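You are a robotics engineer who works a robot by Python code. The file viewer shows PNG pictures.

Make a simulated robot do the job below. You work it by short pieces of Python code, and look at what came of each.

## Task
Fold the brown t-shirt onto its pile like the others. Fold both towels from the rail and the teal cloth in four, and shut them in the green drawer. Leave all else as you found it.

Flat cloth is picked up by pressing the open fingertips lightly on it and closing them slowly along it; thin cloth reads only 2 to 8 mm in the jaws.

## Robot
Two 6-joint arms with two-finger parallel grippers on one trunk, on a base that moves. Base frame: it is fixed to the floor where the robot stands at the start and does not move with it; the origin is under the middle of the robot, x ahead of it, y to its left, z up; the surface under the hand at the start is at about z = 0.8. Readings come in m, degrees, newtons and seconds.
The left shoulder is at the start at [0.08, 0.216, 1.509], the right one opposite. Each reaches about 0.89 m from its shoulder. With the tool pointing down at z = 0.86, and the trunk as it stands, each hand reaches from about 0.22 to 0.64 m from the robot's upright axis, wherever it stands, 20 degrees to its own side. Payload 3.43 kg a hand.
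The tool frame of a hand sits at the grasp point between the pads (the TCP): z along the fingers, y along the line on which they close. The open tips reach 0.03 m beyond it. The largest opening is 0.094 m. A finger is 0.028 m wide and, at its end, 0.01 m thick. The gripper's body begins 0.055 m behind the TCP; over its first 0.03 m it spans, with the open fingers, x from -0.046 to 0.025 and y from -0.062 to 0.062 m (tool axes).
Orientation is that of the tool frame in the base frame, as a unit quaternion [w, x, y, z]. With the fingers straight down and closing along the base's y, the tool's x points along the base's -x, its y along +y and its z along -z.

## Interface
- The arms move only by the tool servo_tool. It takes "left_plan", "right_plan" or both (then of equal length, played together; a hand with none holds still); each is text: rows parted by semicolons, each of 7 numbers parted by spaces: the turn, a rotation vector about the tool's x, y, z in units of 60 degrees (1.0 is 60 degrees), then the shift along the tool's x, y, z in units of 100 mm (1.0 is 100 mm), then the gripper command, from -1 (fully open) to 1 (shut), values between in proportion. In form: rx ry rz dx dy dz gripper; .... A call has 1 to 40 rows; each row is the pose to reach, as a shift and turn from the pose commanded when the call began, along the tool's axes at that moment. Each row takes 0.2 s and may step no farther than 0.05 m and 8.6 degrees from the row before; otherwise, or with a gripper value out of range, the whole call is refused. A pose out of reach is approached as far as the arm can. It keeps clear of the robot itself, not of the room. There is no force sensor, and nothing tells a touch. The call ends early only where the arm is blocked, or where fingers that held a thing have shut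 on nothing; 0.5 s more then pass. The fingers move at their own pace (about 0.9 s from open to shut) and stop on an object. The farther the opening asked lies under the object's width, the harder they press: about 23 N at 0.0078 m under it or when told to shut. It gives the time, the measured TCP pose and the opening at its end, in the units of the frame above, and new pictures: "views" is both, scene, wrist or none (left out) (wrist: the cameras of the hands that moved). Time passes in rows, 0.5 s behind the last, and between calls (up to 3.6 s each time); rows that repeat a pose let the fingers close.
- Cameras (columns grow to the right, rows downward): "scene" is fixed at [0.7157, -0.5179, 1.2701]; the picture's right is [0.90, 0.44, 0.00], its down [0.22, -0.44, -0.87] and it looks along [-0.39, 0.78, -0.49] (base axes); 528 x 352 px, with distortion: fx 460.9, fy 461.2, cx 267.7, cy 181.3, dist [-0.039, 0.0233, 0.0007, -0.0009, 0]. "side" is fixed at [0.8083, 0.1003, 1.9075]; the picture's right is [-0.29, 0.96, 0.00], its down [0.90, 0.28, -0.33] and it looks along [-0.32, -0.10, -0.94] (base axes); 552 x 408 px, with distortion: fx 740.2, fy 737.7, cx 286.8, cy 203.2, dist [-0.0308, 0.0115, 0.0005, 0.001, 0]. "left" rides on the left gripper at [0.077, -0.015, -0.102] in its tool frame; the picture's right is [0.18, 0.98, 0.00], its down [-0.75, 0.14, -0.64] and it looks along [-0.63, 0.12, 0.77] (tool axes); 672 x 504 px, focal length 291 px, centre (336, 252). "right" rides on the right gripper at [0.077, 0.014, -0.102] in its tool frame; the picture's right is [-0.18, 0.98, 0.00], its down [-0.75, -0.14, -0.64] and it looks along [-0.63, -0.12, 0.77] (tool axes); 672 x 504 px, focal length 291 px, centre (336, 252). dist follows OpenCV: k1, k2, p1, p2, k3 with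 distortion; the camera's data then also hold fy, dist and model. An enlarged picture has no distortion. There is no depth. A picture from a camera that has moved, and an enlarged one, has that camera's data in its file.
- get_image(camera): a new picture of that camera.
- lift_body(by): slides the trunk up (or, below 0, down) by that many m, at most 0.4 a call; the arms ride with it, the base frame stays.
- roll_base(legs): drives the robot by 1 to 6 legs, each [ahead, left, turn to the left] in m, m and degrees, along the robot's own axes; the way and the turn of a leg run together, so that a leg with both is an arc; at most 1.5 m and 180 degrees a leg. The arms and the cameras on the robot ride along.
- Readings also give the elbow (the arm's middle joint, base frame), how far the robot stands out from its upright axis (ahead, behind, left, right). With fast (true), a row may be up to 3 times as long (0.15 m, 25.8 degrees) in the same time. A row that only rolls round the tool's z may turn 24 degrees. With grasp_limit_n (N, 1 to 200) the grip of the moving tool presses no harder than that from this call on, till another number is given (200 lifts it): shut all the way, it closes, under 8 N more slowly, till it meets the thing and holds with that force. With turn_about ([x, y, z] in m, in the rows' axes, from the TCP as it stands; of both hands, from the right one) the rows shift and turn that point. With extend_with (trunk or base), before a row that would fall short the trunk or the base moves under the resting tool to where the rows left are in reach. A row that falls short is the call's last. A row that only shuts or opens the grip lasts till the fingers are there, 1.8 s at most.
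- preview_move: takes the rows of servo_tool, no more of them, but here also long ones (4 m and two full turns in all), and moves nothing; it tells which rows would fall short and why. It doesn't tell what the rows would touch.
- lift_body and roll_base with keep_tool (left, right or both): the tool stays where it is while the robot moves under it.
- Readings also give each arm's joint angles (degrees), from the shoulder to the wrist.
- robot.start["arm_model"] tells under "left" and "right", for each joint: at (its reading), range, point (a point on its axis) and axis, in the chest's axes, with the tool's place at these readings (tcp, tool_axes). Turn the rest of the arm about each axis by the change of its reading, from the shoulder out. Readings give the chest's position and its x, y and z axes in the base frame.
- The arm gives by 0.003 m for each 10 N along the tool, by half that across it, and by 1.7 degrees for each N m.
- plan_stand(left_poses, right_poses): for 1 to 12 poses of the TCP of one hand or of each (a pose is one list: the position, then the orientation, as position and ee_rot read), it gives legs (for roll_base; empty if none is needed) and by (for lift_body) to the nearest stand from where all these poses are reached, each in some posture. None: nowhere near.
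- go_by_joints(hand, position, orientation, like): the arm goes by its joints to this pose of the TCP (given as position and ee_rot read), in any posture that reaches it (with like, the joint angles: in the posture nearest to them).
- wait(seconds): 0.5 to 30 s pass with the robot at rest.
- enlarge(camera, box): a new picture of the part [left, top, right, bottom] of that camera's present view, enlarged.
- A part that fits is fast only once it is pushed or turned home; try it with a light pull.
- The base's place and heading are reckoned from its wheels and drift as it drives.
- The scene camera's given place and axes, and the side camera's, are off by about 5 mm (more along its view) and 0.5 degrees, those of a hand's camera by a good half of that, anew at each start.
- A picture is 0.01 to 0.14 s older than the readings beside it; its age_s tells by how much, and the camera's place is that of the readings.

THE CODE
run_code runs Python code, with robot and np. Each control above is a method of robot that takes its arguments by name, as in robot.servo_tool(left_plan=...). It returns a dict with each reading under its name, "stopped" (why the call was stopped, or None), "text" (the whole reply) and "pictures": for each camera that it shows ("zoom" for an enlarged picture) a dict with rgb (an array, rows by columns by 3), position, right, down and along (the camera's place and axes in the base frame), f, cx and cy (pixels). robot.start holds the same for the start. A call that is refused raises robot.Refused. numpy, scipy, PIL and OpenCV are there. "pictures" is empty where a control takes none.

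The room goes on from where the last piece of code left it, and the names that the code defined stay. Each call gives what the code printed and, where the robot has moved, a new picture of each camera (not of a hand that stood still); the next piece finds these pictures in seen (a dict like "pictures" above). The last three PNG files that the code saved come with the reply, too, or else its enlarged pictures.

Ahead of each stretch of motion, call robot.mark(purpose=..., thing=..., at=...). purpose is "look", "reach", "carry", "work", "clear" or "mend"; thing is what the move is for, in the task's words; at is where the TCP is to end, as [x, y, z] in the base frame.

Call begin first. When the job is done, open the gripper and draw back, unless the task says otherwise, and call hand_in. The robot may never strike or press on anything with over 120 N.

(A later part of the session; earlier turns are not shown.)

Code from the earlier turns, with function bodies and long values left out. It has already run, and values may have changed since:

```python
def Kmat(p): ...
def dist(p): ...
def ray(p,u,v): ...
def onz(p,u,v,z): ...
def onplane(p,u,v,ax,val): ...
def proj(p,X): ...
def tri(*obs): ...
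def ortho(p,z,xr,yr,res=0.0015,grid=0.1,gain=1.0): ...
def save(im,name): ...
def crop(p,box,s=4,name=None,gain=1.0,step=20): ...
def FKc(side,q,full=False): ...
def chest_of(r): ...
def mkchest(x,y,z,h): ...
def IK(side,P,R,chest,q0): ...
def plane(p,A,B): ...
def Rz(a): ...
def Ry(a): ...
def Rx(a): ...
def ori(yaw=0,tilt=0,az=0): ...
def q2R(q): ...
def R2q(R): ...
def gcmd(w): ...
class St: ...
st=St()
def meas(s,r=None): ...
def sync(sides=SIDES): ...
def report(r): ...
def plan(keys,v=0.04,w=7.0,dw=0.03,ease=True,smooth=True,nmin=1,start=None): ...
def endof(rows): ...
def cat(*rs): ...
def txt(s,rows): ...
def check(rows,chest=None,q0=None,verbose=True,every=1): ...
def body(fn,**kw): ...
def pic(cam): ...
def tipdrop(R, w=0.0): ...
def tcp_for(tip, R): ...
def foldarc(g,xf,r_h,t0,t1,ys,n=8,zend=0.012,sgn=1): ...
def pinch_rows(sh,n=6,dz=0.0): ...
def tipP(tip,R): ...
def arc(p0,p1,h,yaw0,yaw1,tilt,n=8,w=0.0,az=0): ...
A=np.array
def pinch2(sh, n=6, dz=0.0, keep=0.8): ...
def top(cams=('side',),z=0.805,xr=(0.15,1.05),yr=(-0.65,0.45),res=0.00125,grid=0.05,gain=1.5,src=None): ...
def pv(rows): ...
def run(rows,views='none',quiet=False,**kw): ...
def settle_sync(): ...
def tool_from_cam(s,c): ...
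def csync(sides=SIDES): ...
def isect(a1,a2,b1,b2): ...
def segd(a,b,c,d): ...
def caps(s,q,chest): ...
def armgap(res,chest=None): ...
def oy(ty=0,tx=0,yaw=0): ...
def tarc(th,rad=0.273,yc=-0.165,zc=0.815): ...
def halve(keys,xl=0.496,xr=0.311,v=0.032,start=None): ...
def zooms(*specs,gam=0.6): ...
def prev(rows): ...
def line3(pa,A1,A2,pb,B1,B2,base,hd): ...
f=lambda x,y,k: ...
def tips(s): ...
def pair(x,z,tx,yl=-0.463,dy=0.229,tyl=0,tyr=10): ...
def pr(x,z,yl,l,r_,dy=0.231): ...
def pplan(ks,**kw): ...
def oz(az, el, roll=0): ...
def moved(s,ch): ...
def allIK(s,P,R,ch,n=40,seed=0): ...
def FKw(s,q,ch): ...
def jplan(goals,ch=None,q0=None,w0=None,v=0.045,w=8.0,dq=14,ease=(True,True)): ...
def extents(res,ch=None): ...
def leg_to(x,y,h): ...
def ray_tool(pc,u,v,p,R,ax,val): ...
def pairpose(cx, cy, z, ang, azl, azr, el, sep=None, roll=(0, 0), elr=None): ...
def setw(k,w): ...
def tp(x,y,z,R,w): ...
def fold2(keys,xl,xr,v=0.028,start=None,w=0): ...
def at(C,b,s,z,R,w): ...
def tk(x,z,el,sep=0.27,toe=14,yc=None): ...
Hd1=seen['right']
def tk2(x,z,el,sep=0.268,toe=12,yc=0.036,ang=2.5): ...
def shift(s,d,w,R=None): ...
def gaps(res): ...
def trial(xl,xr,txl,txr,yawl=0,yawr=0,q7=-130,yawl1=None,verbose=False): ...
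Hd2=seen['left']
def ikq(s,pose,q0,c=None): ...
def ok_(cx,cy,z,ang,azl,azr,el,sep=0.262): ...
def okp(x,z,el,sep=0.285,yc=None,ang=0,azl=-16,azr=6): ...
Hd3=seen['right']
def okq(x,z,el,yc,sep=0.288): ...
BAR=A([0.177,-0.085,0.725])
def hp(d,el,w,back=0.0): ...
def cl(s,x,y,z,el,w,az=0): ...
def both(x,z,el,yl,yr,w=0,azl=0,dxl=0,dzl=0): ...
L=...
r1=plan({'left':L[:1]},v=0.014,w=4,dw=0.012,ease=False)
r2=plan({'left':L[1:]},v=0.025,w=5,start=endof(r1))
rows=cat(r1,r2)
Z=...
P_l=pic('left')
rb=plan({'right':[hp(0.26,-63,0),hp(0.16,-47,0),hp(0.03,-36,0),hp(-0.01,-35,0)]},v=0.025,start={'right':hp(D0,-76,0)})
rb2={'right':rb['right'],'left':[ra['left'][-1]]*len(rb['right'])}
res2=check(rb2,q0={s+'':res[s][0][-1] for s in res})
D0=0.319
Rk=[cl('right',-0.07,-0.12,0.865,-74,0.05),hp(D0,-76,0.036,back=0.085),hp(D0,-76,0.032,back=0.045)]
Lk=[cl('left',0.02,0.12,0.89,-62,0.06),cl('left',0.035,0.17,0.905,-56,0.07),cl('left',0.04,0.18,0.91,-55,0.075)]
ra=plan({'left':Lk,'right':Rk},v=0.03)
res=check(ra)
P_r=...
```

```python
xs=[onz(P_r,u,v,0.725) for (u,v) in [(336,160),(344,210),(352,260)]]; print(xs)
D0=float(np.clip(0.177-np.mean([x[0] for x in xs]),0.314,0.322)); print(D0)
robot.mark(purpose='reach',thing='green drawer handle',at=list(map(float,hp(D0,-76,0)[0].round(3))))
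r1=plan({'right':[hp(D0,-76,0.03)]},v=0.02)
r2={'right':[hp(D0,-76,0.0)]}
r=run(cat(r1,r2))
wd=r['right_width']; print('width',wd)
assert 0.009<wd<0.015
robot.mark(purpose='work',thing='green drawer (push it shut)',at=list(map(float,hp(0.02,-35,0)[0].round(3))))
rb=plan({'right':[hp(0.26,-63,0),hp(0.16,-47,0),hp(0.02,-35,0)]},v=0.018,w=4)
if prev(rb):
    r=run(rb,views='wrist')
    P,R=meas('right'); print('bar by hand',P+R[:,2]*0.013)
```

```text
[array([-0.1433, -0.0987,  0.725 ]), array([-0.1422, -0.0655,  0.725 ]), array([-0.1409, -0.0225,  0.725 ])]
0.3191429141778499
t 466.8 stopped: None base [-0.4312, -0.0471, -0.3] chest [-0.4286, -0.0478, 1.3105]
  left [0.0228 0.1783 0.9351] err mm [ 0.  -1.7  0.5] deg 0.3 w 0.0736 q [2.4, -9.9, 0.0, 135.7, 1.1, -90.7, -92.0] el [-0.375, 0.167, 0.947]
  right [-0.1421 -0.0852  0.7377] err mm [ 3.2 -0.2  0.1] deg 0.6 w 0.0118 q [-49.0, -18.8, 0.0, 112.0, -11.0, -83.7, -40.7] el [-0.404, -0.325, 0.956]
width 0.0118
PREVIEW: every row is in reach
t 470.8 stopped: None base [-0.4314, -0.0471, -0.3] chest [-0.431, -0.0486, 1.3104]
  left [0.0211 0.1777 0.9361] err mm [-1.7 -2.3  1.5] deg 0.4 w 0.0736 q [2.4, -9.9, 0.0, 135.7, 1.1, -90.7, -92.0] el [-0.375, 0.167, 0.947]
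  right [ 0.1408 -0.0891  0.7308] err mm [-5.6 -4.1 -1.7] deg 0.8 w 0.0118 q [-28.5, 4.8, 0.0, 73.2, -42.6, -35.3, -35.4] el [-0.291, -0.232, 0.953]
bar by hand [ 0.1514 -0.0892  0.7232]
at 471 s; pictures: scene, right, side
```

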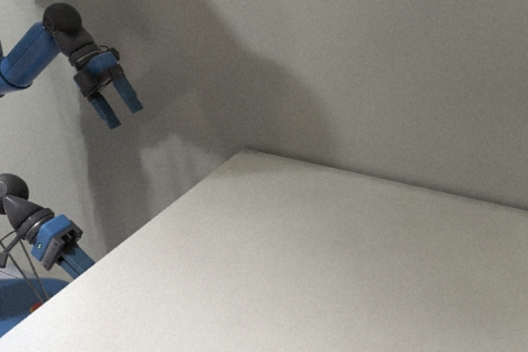

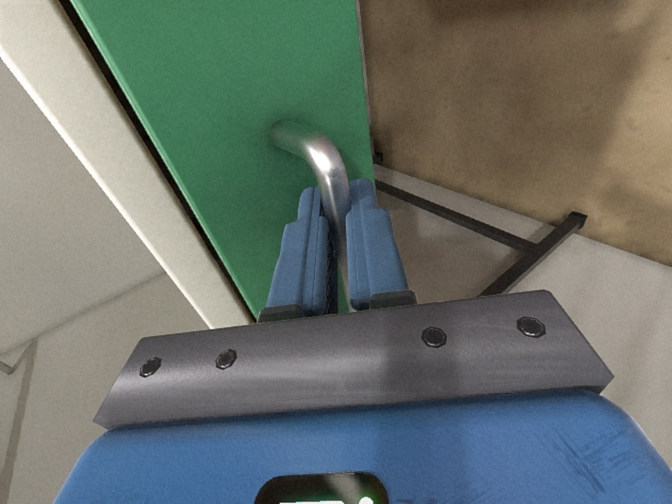

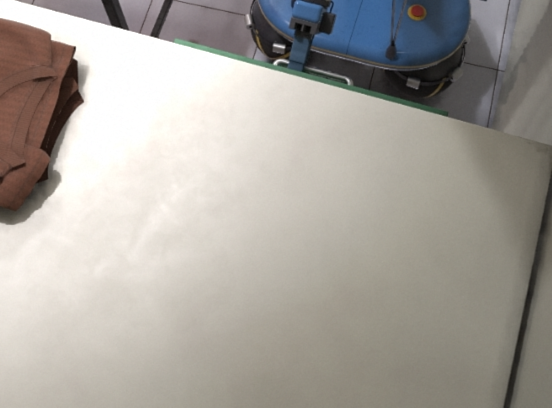

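```python
Zs=zooms(('side',[260,40,380,130]))[0]
P_s=pic('side')
print('bar by side cam',onz(P_s,330,73.5,0.725),' panel top front edge',onz(P_s,400,99,0.776))
robot.mark(purpose='work',thing='green drawer (push it shut)',at=list(map(float,hp(0.0,-35,0)[0].round(3))))
P,R,w=hp(-0.009,-35,0); P=P+A([0,-0.002,0])
rb=plan({'right':[(P,R,0)]},v=0.007)
r=run(rb,views='wrist')
P,R=meas('right'); print('bar by hand',P+R[:,2]*0.013)
Zs=zooms(('side',[260,40,380,130]),('side',[160,20,470,140]))[0]
```

```text
bar by side cam [ 0.1465 -0.0221  0.725 ]  panel top front edge [0.1874 0.1111 0.776 ]
t 472.4 stopped: None base [-0.4314, -0.0471, -0.3] chest [-0.4314, -0.0482, 1.3105]
  left [0.0209 0.178  0.9362] err mm [-1.9 -2.   1.6] deg 0.4 w 0.0736 q [2.4, -9.9, 0.0, 135.7, 1.1, -90.7, -92.0] el [-0.375, 0.167, 0.947]
  right [ 0.1704 -0.0895  0.7307] err mm [-5.  -2.5 -1.8] deg 0.7 w 0.0118 q [-26.4, 9.3, 0.0, 67.3, -42.1, -32.7, -36.6] el [-0.264, -0.221, 0.959]
bar by hand [ 0.181  -0.0895  0.7231]
at 472 s; pictures: scene, right, side, z0.png, z1.png
```

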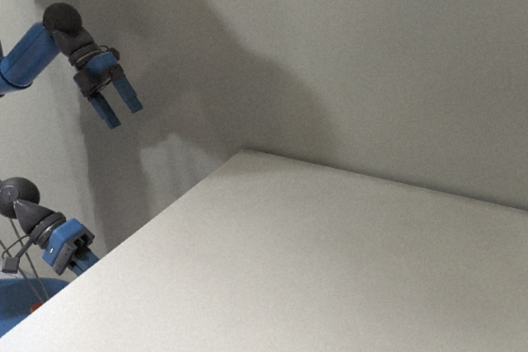

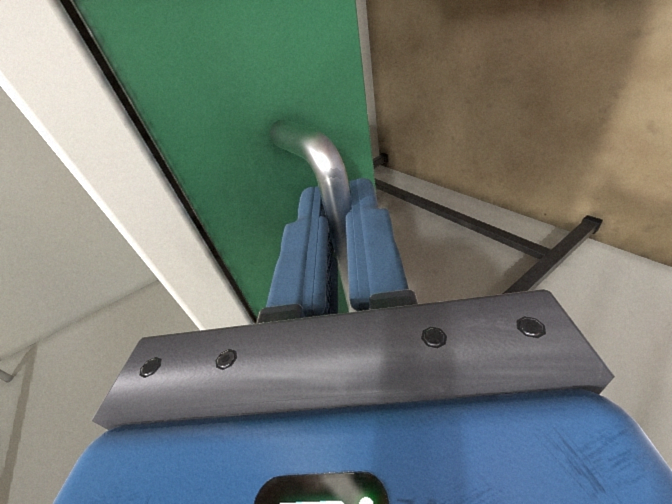

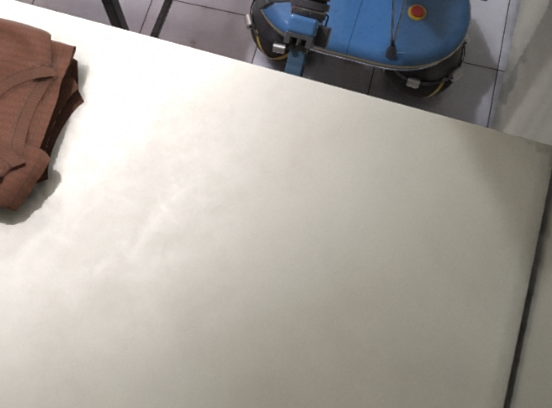

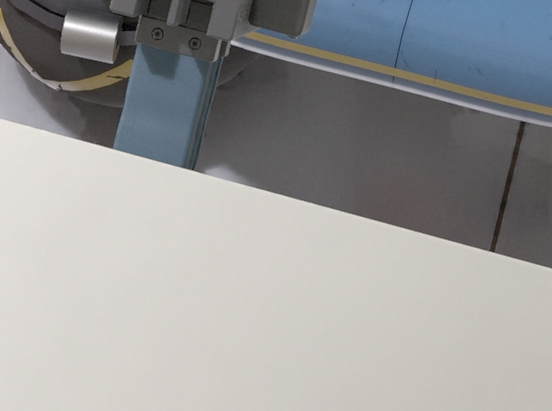

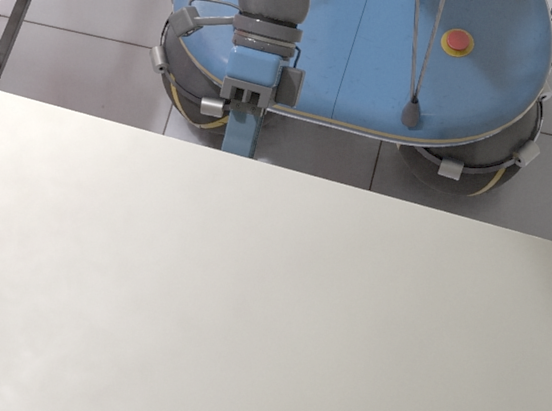

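```python
robot.mark(purpose='work',thing='green drawer (seat it against its stop)',at=[0.176,-0.088,0.731])
x0=meas('right')[0][0]
P,R=st.cmd['right']
r=run({'right':[(P+A([0.002,0,0]),R,0),(P+A([0.004,0,0]),R,0)]},views='wrist')
P,R=meas('right'); print('moved',P[0]-x0,'bar by hand',P+R[:,2]*0.013)
```

```text
t 473.1 stopped: None base [-0.4314, -0.0471, -0.3] chest [-0.4315, -0.0482, 1.3105]
  left [0.0208 0.178  0.9362] err mm [-2.  -2.   1.6] deg 0.4 w 0.0736 q [2.4, -9.9, 0.0, 135.7, 1.1, -90.7, -92.0] el [-0.375, 0.167, 0.947]
  right [ 0.1732 -0.0896  0.7308] err mm [-6.2 -2.6 -1.7] deg 0.7 w 0.0119 q [-26.2, 9.8, 0.0, 66.7, -42.1, -32.5, -36.6] el [-0.262, -0.22, 0.96]
moved 0.002799999999999997 bar by hand [ 0.1838 -0.0896  0.7232]
at 473 s; pictures: scene, side
```

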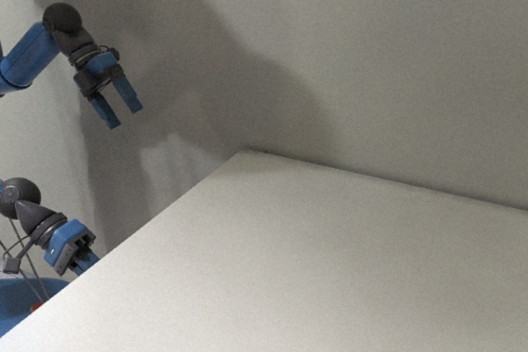

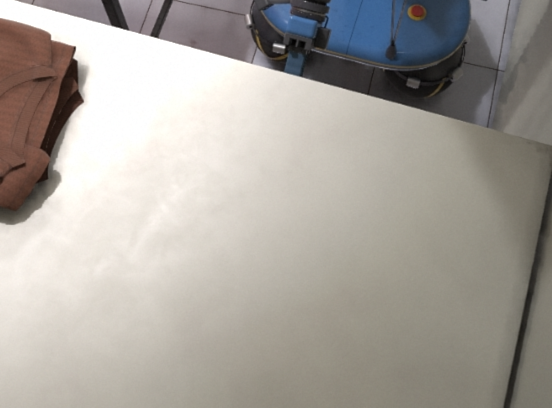

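```python
Pn=pic('right'); Po=seen.get('right') if isinstance(seen,dict) else None
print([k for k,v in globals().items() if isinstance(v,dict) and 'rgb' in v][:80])
def prof(p,row,c0,c1):
    return p['rgb'][row-2:row+3,c0:c1].mean(0).astype(int)
for row in (20,120,220):
    pr=prof(Pn,row,0,260); g=pr.sum(1)
    dark=np.where(g<90)[0]; print(row,dark.min() if len(dark) else None,dark.max() if len(dark) else None)
    if len(dark):
        print('  table lower edge z .776',onz(Pn,dark.min()-0.5,row,0.776),' panel top at x .214',onplane(Pn,dark.max()+0.5,row,0,0.214))
Z=zooms(('right',[0,0,400,300]),('right',[300,0,460,120]),gam=0.7)
```

```text
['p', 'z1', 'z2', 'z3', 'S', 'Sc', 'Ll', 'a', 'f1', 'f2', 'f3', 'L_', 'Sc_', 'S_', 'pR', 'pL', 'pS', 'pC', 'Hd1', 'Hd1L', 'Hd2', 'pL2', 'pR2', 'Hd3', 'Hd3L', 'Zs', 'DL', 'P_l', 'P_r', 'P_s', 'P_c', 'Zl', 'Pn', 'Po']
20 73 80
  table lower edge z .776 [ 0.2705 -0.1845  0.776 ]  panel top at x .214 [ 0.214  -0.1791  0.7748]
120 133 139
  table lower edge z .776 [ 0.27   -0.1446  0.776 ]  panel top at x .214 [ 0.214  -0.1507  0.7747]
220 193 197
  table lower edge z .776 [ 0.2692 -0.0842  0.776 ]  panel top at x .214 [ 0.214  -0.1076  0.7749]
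at 473 s; pictures: z0.png, z1.png
```

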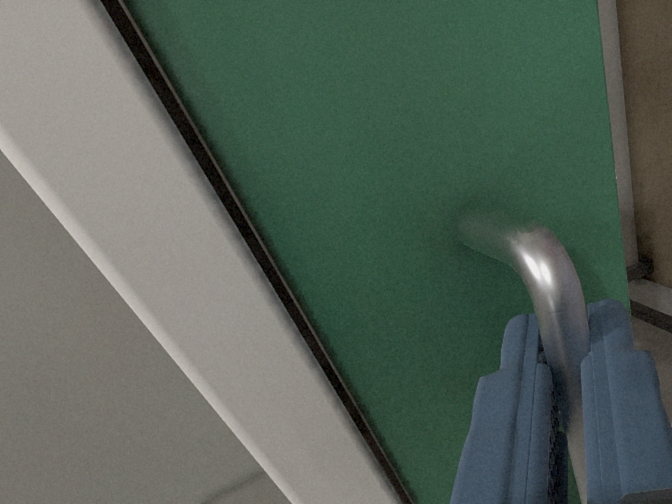

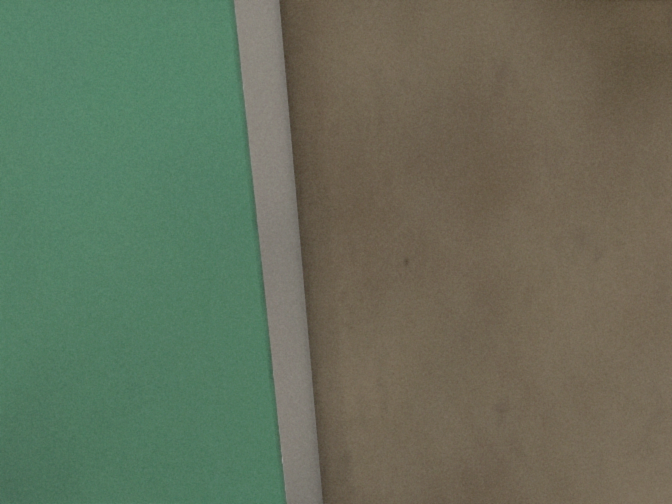

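```python
for n,p in [('Hd1',Hd1),('Hd2',Hd2),('Hd3',Hd3),('Po',Po),('Pn',Pn)]:
    print(n,np.round(p['position'],4),np.round(p['along'],3))
save(np.hstack([Hd2['rgb'],Hd3['rgb']]),'a.png')
save(np.hstack([Po['rgb'],Pn['rgb']]),'b.png')
```

```text
Hd1 [ 0.2598 -0.0409  1.0379] [ 0.392 -0.548 -0.739]
Hd2 [0.1735 0.2515 0.9347] [ 0.637  0.124 -0.761]
Hd3 [ 0.2492 -0.0757  1.17  ] [ 0.11  -0.622 -0.776]
Po [ 0.0814 -0.1673  0.7783] [ 0.694  0.628 -0.352]
Pn [ 0.0814 -0.1673  0.7783] [ 0.694  0.628 -0.352]
at 473 s; pictures: a.png, b.png
```

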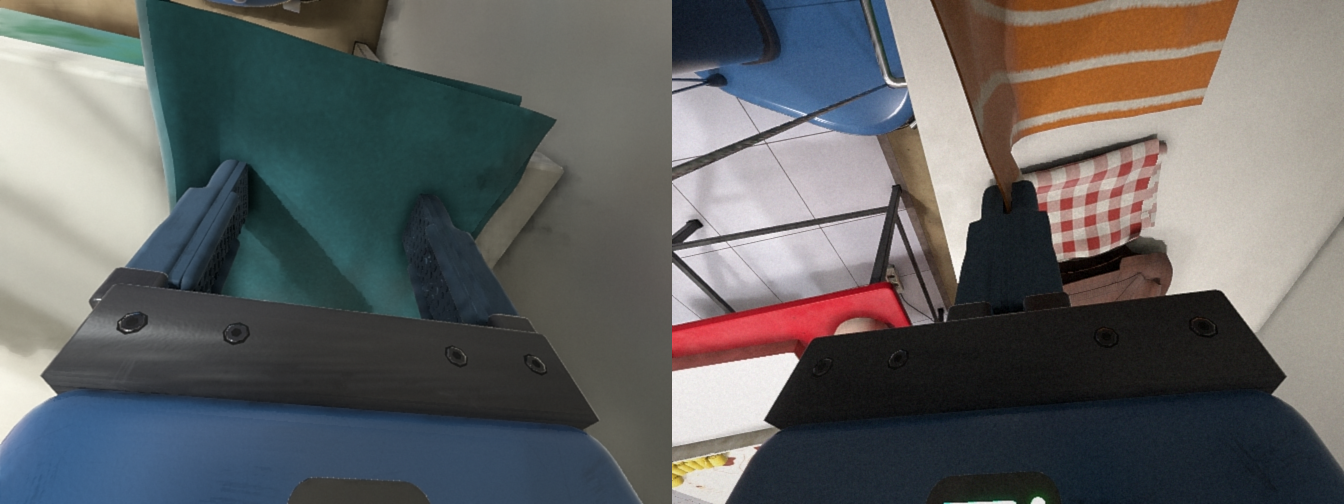

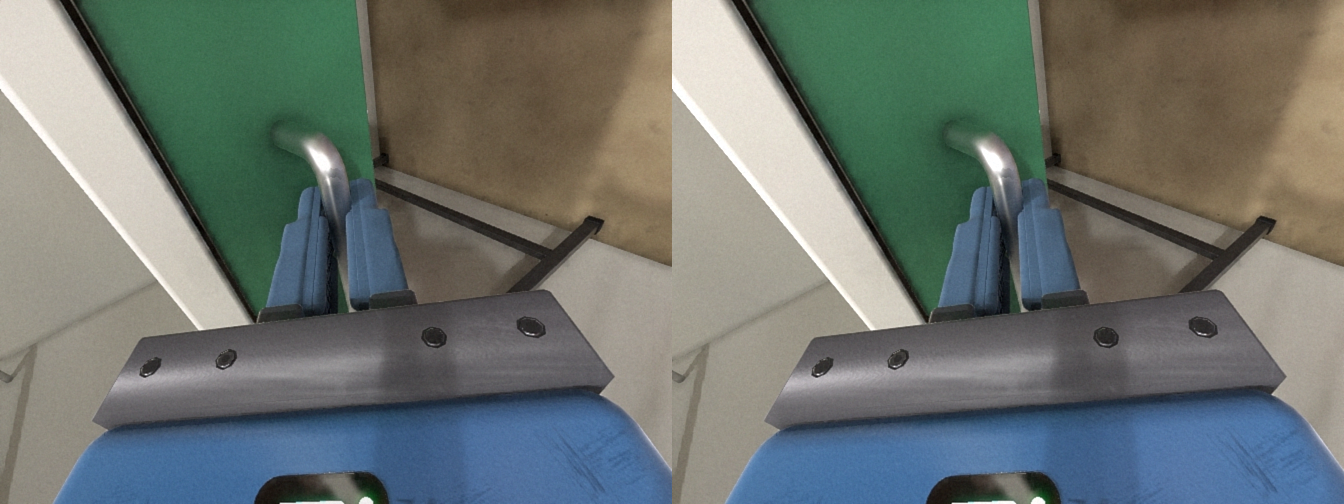

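```python
robot.mark(purpose='work',thing='green drawer (seat it against its stop)',at=[0.177,-0.089,0.731])
x0=meas('right')[0][0]
P,R=st.cmd['right']
r=run({'right':[(P+A([0.002,0,0]),R,0),(P+A([0.004,0,0]),R,0)]},views='wrist')
P,R=meas('right'); print('moved',P[0]-x0,'bar by hand',P+R[:,2]*0.013)
Pm=r['pictures']['right']
save(np.hstack([Pn['rgb'][:330,:440],Pm['rgb'][:330,:440]]),'b.png')
```

```text
t 473.6 stopped: None base [-0.4317, -0.0471, -0.3] chest [-0.433, -0.0484, 1.3105]
  left [0.0197 0.1778 0.9367] err mm [-3.1 -2.2  2.1] deg 0.4 w 0.0736 q [2.4, -9.9, 0.0, 135.7, 1.1, -90.7, -92.0] el [-0.375, 0.167, 0.947]
  right [ 0.1732 -0.0896  0.7308] err mm [-10.2  -2.6  -1.7] deg 0.8 w 0.0118 q [-26.1, 10.0, 0.0, 66.4, -41.8, -32.5, -37.0] el [-0.261, -0.22, 0.96]
moved 0.0 bar by hand [ 0.1837 -0.0896  0.7232]
at 474 s; pictures: scene, side, b.png
```

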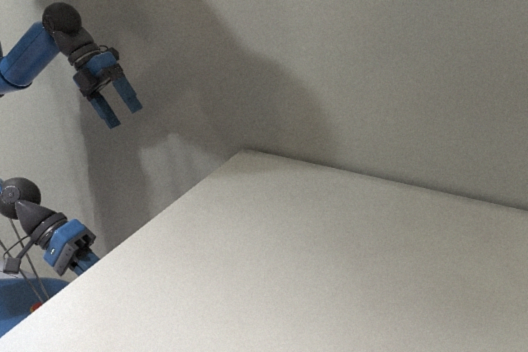

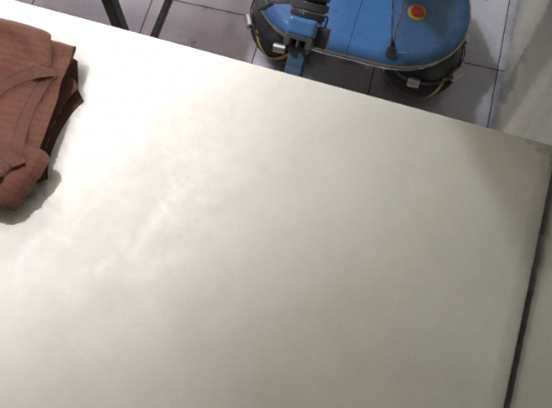

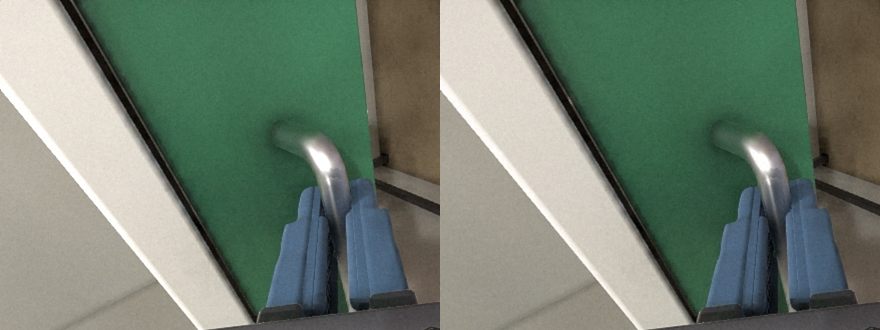

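```python
robot.mark(purpose='clear',thing='green drawer handle',at=[0.03,-0.16,0.87])
Pm_,_=meas('right'); R=st.cmd['right'][1]
P0=Pm_+A([0.001,0,0])
r0={'right':[(P0,R,0.0),(P0,R,0.032)]}
ks=[(P0-R[:,2]*0.05,R,0.034),cl('right',0.05,-0.16,0.85,-45,0.085)]
r1=plan({'right':ks},v=0.03,start={'right':(P0,R,0.032)})
rows=cat(r0,r1)
res=check(rows)
if prev(rows):
    r=run(rows,views='wrist')
    Z=zooms(('side',[0,0,150,240]),('side',[160,20,470,140]))
```

```text
right n 11 maxerr 0.0 bad [] 
  qmin [-30. -14.   0.  66. -43. -67. -65.] qmax [-24.  10.   0. 123. -18. -31. -36.] maxstep 8.0 
  elbow min [-0.4  -0.29  0.95] max [-0.26 -0.22  0.96]
PREVIEW: every row is in reach
t 476.6 stopped: None base [-0.4314, -0.0471, -0.3] chest [-0.4292, -0.0477, 1.3105]
  left [0.0224 0.1784 0.9353] err mm [-0.4 -1.6  0.7] deg 0.3 w 0.0736 q [2.4, -9.9, 0.0, 135.7, 1.1, -90.7, -92.0] el [-0.375, 0.167, 0.947]
  right [ 0.0295 -0.1601  0.8714] err mm [ 0.7 -0.1  0.2] deg 0.3 w 0.0845 q [-23.8, -14.8, 0.0, 123.4, -17.8, -67.2, -65.8] el [-0.402, -0.286, 0.951]
at 477 s; pictures: scene, right, side, z0.png, z1.png
```

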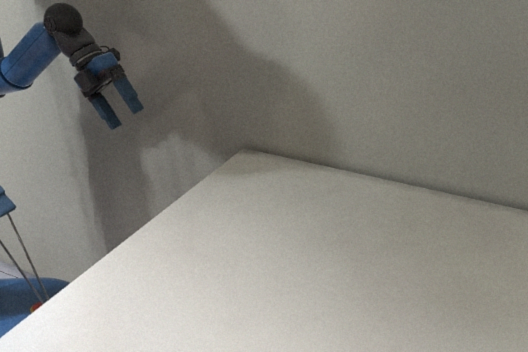

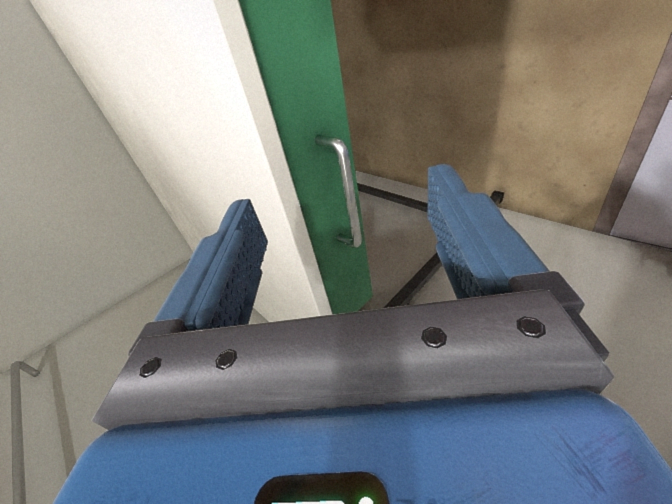

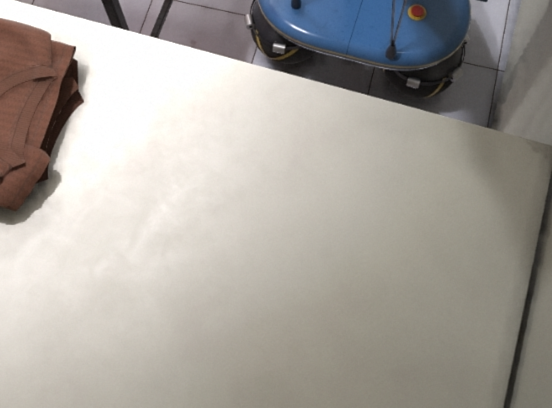

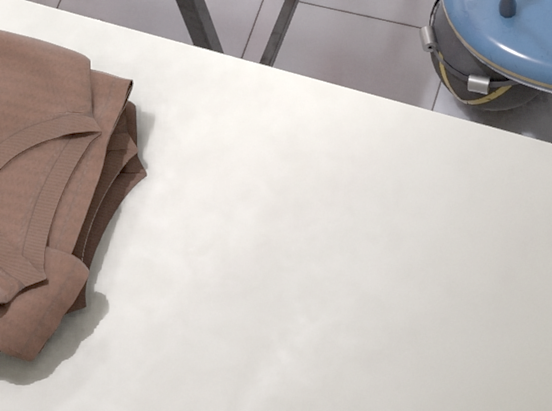

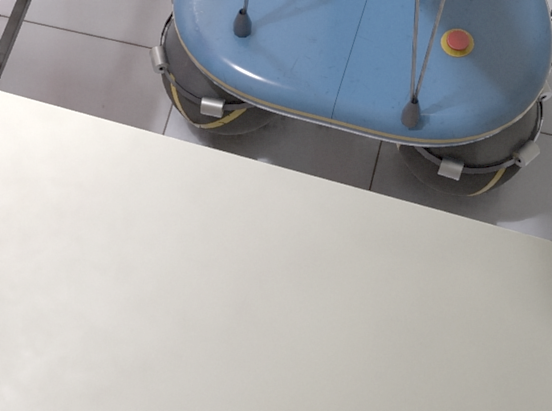

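```python
Pr=pic('right'); Pl=pic('left')
for (u,v) in [(346,165),(351,200),(356,230)]: print('bar',onz(Pr,u,v,0.725))
save(Pl['rgb'],'l.png')
Z=zooms(('right',[200,0,440,320]),gam=0.7)
```

```text
bar [ 0.173  -0.1056  0.725 ]
bar [ 0.1747 -0.0606  0.725 ]
bar [ 0.1751 -0.0154  0.725 ]
at 477 s; pictures: l.png, z0.png
```

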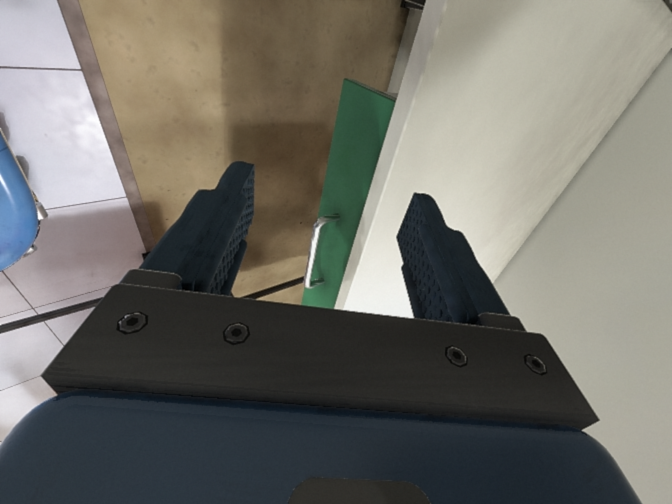

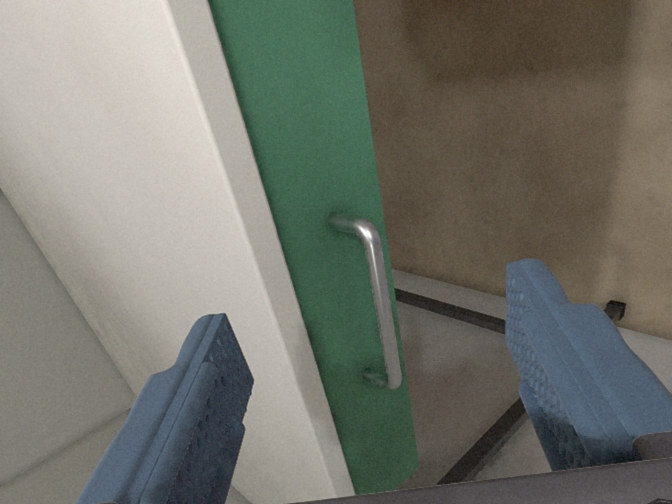

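Request:
hand_in()

```text
Handed in.
```

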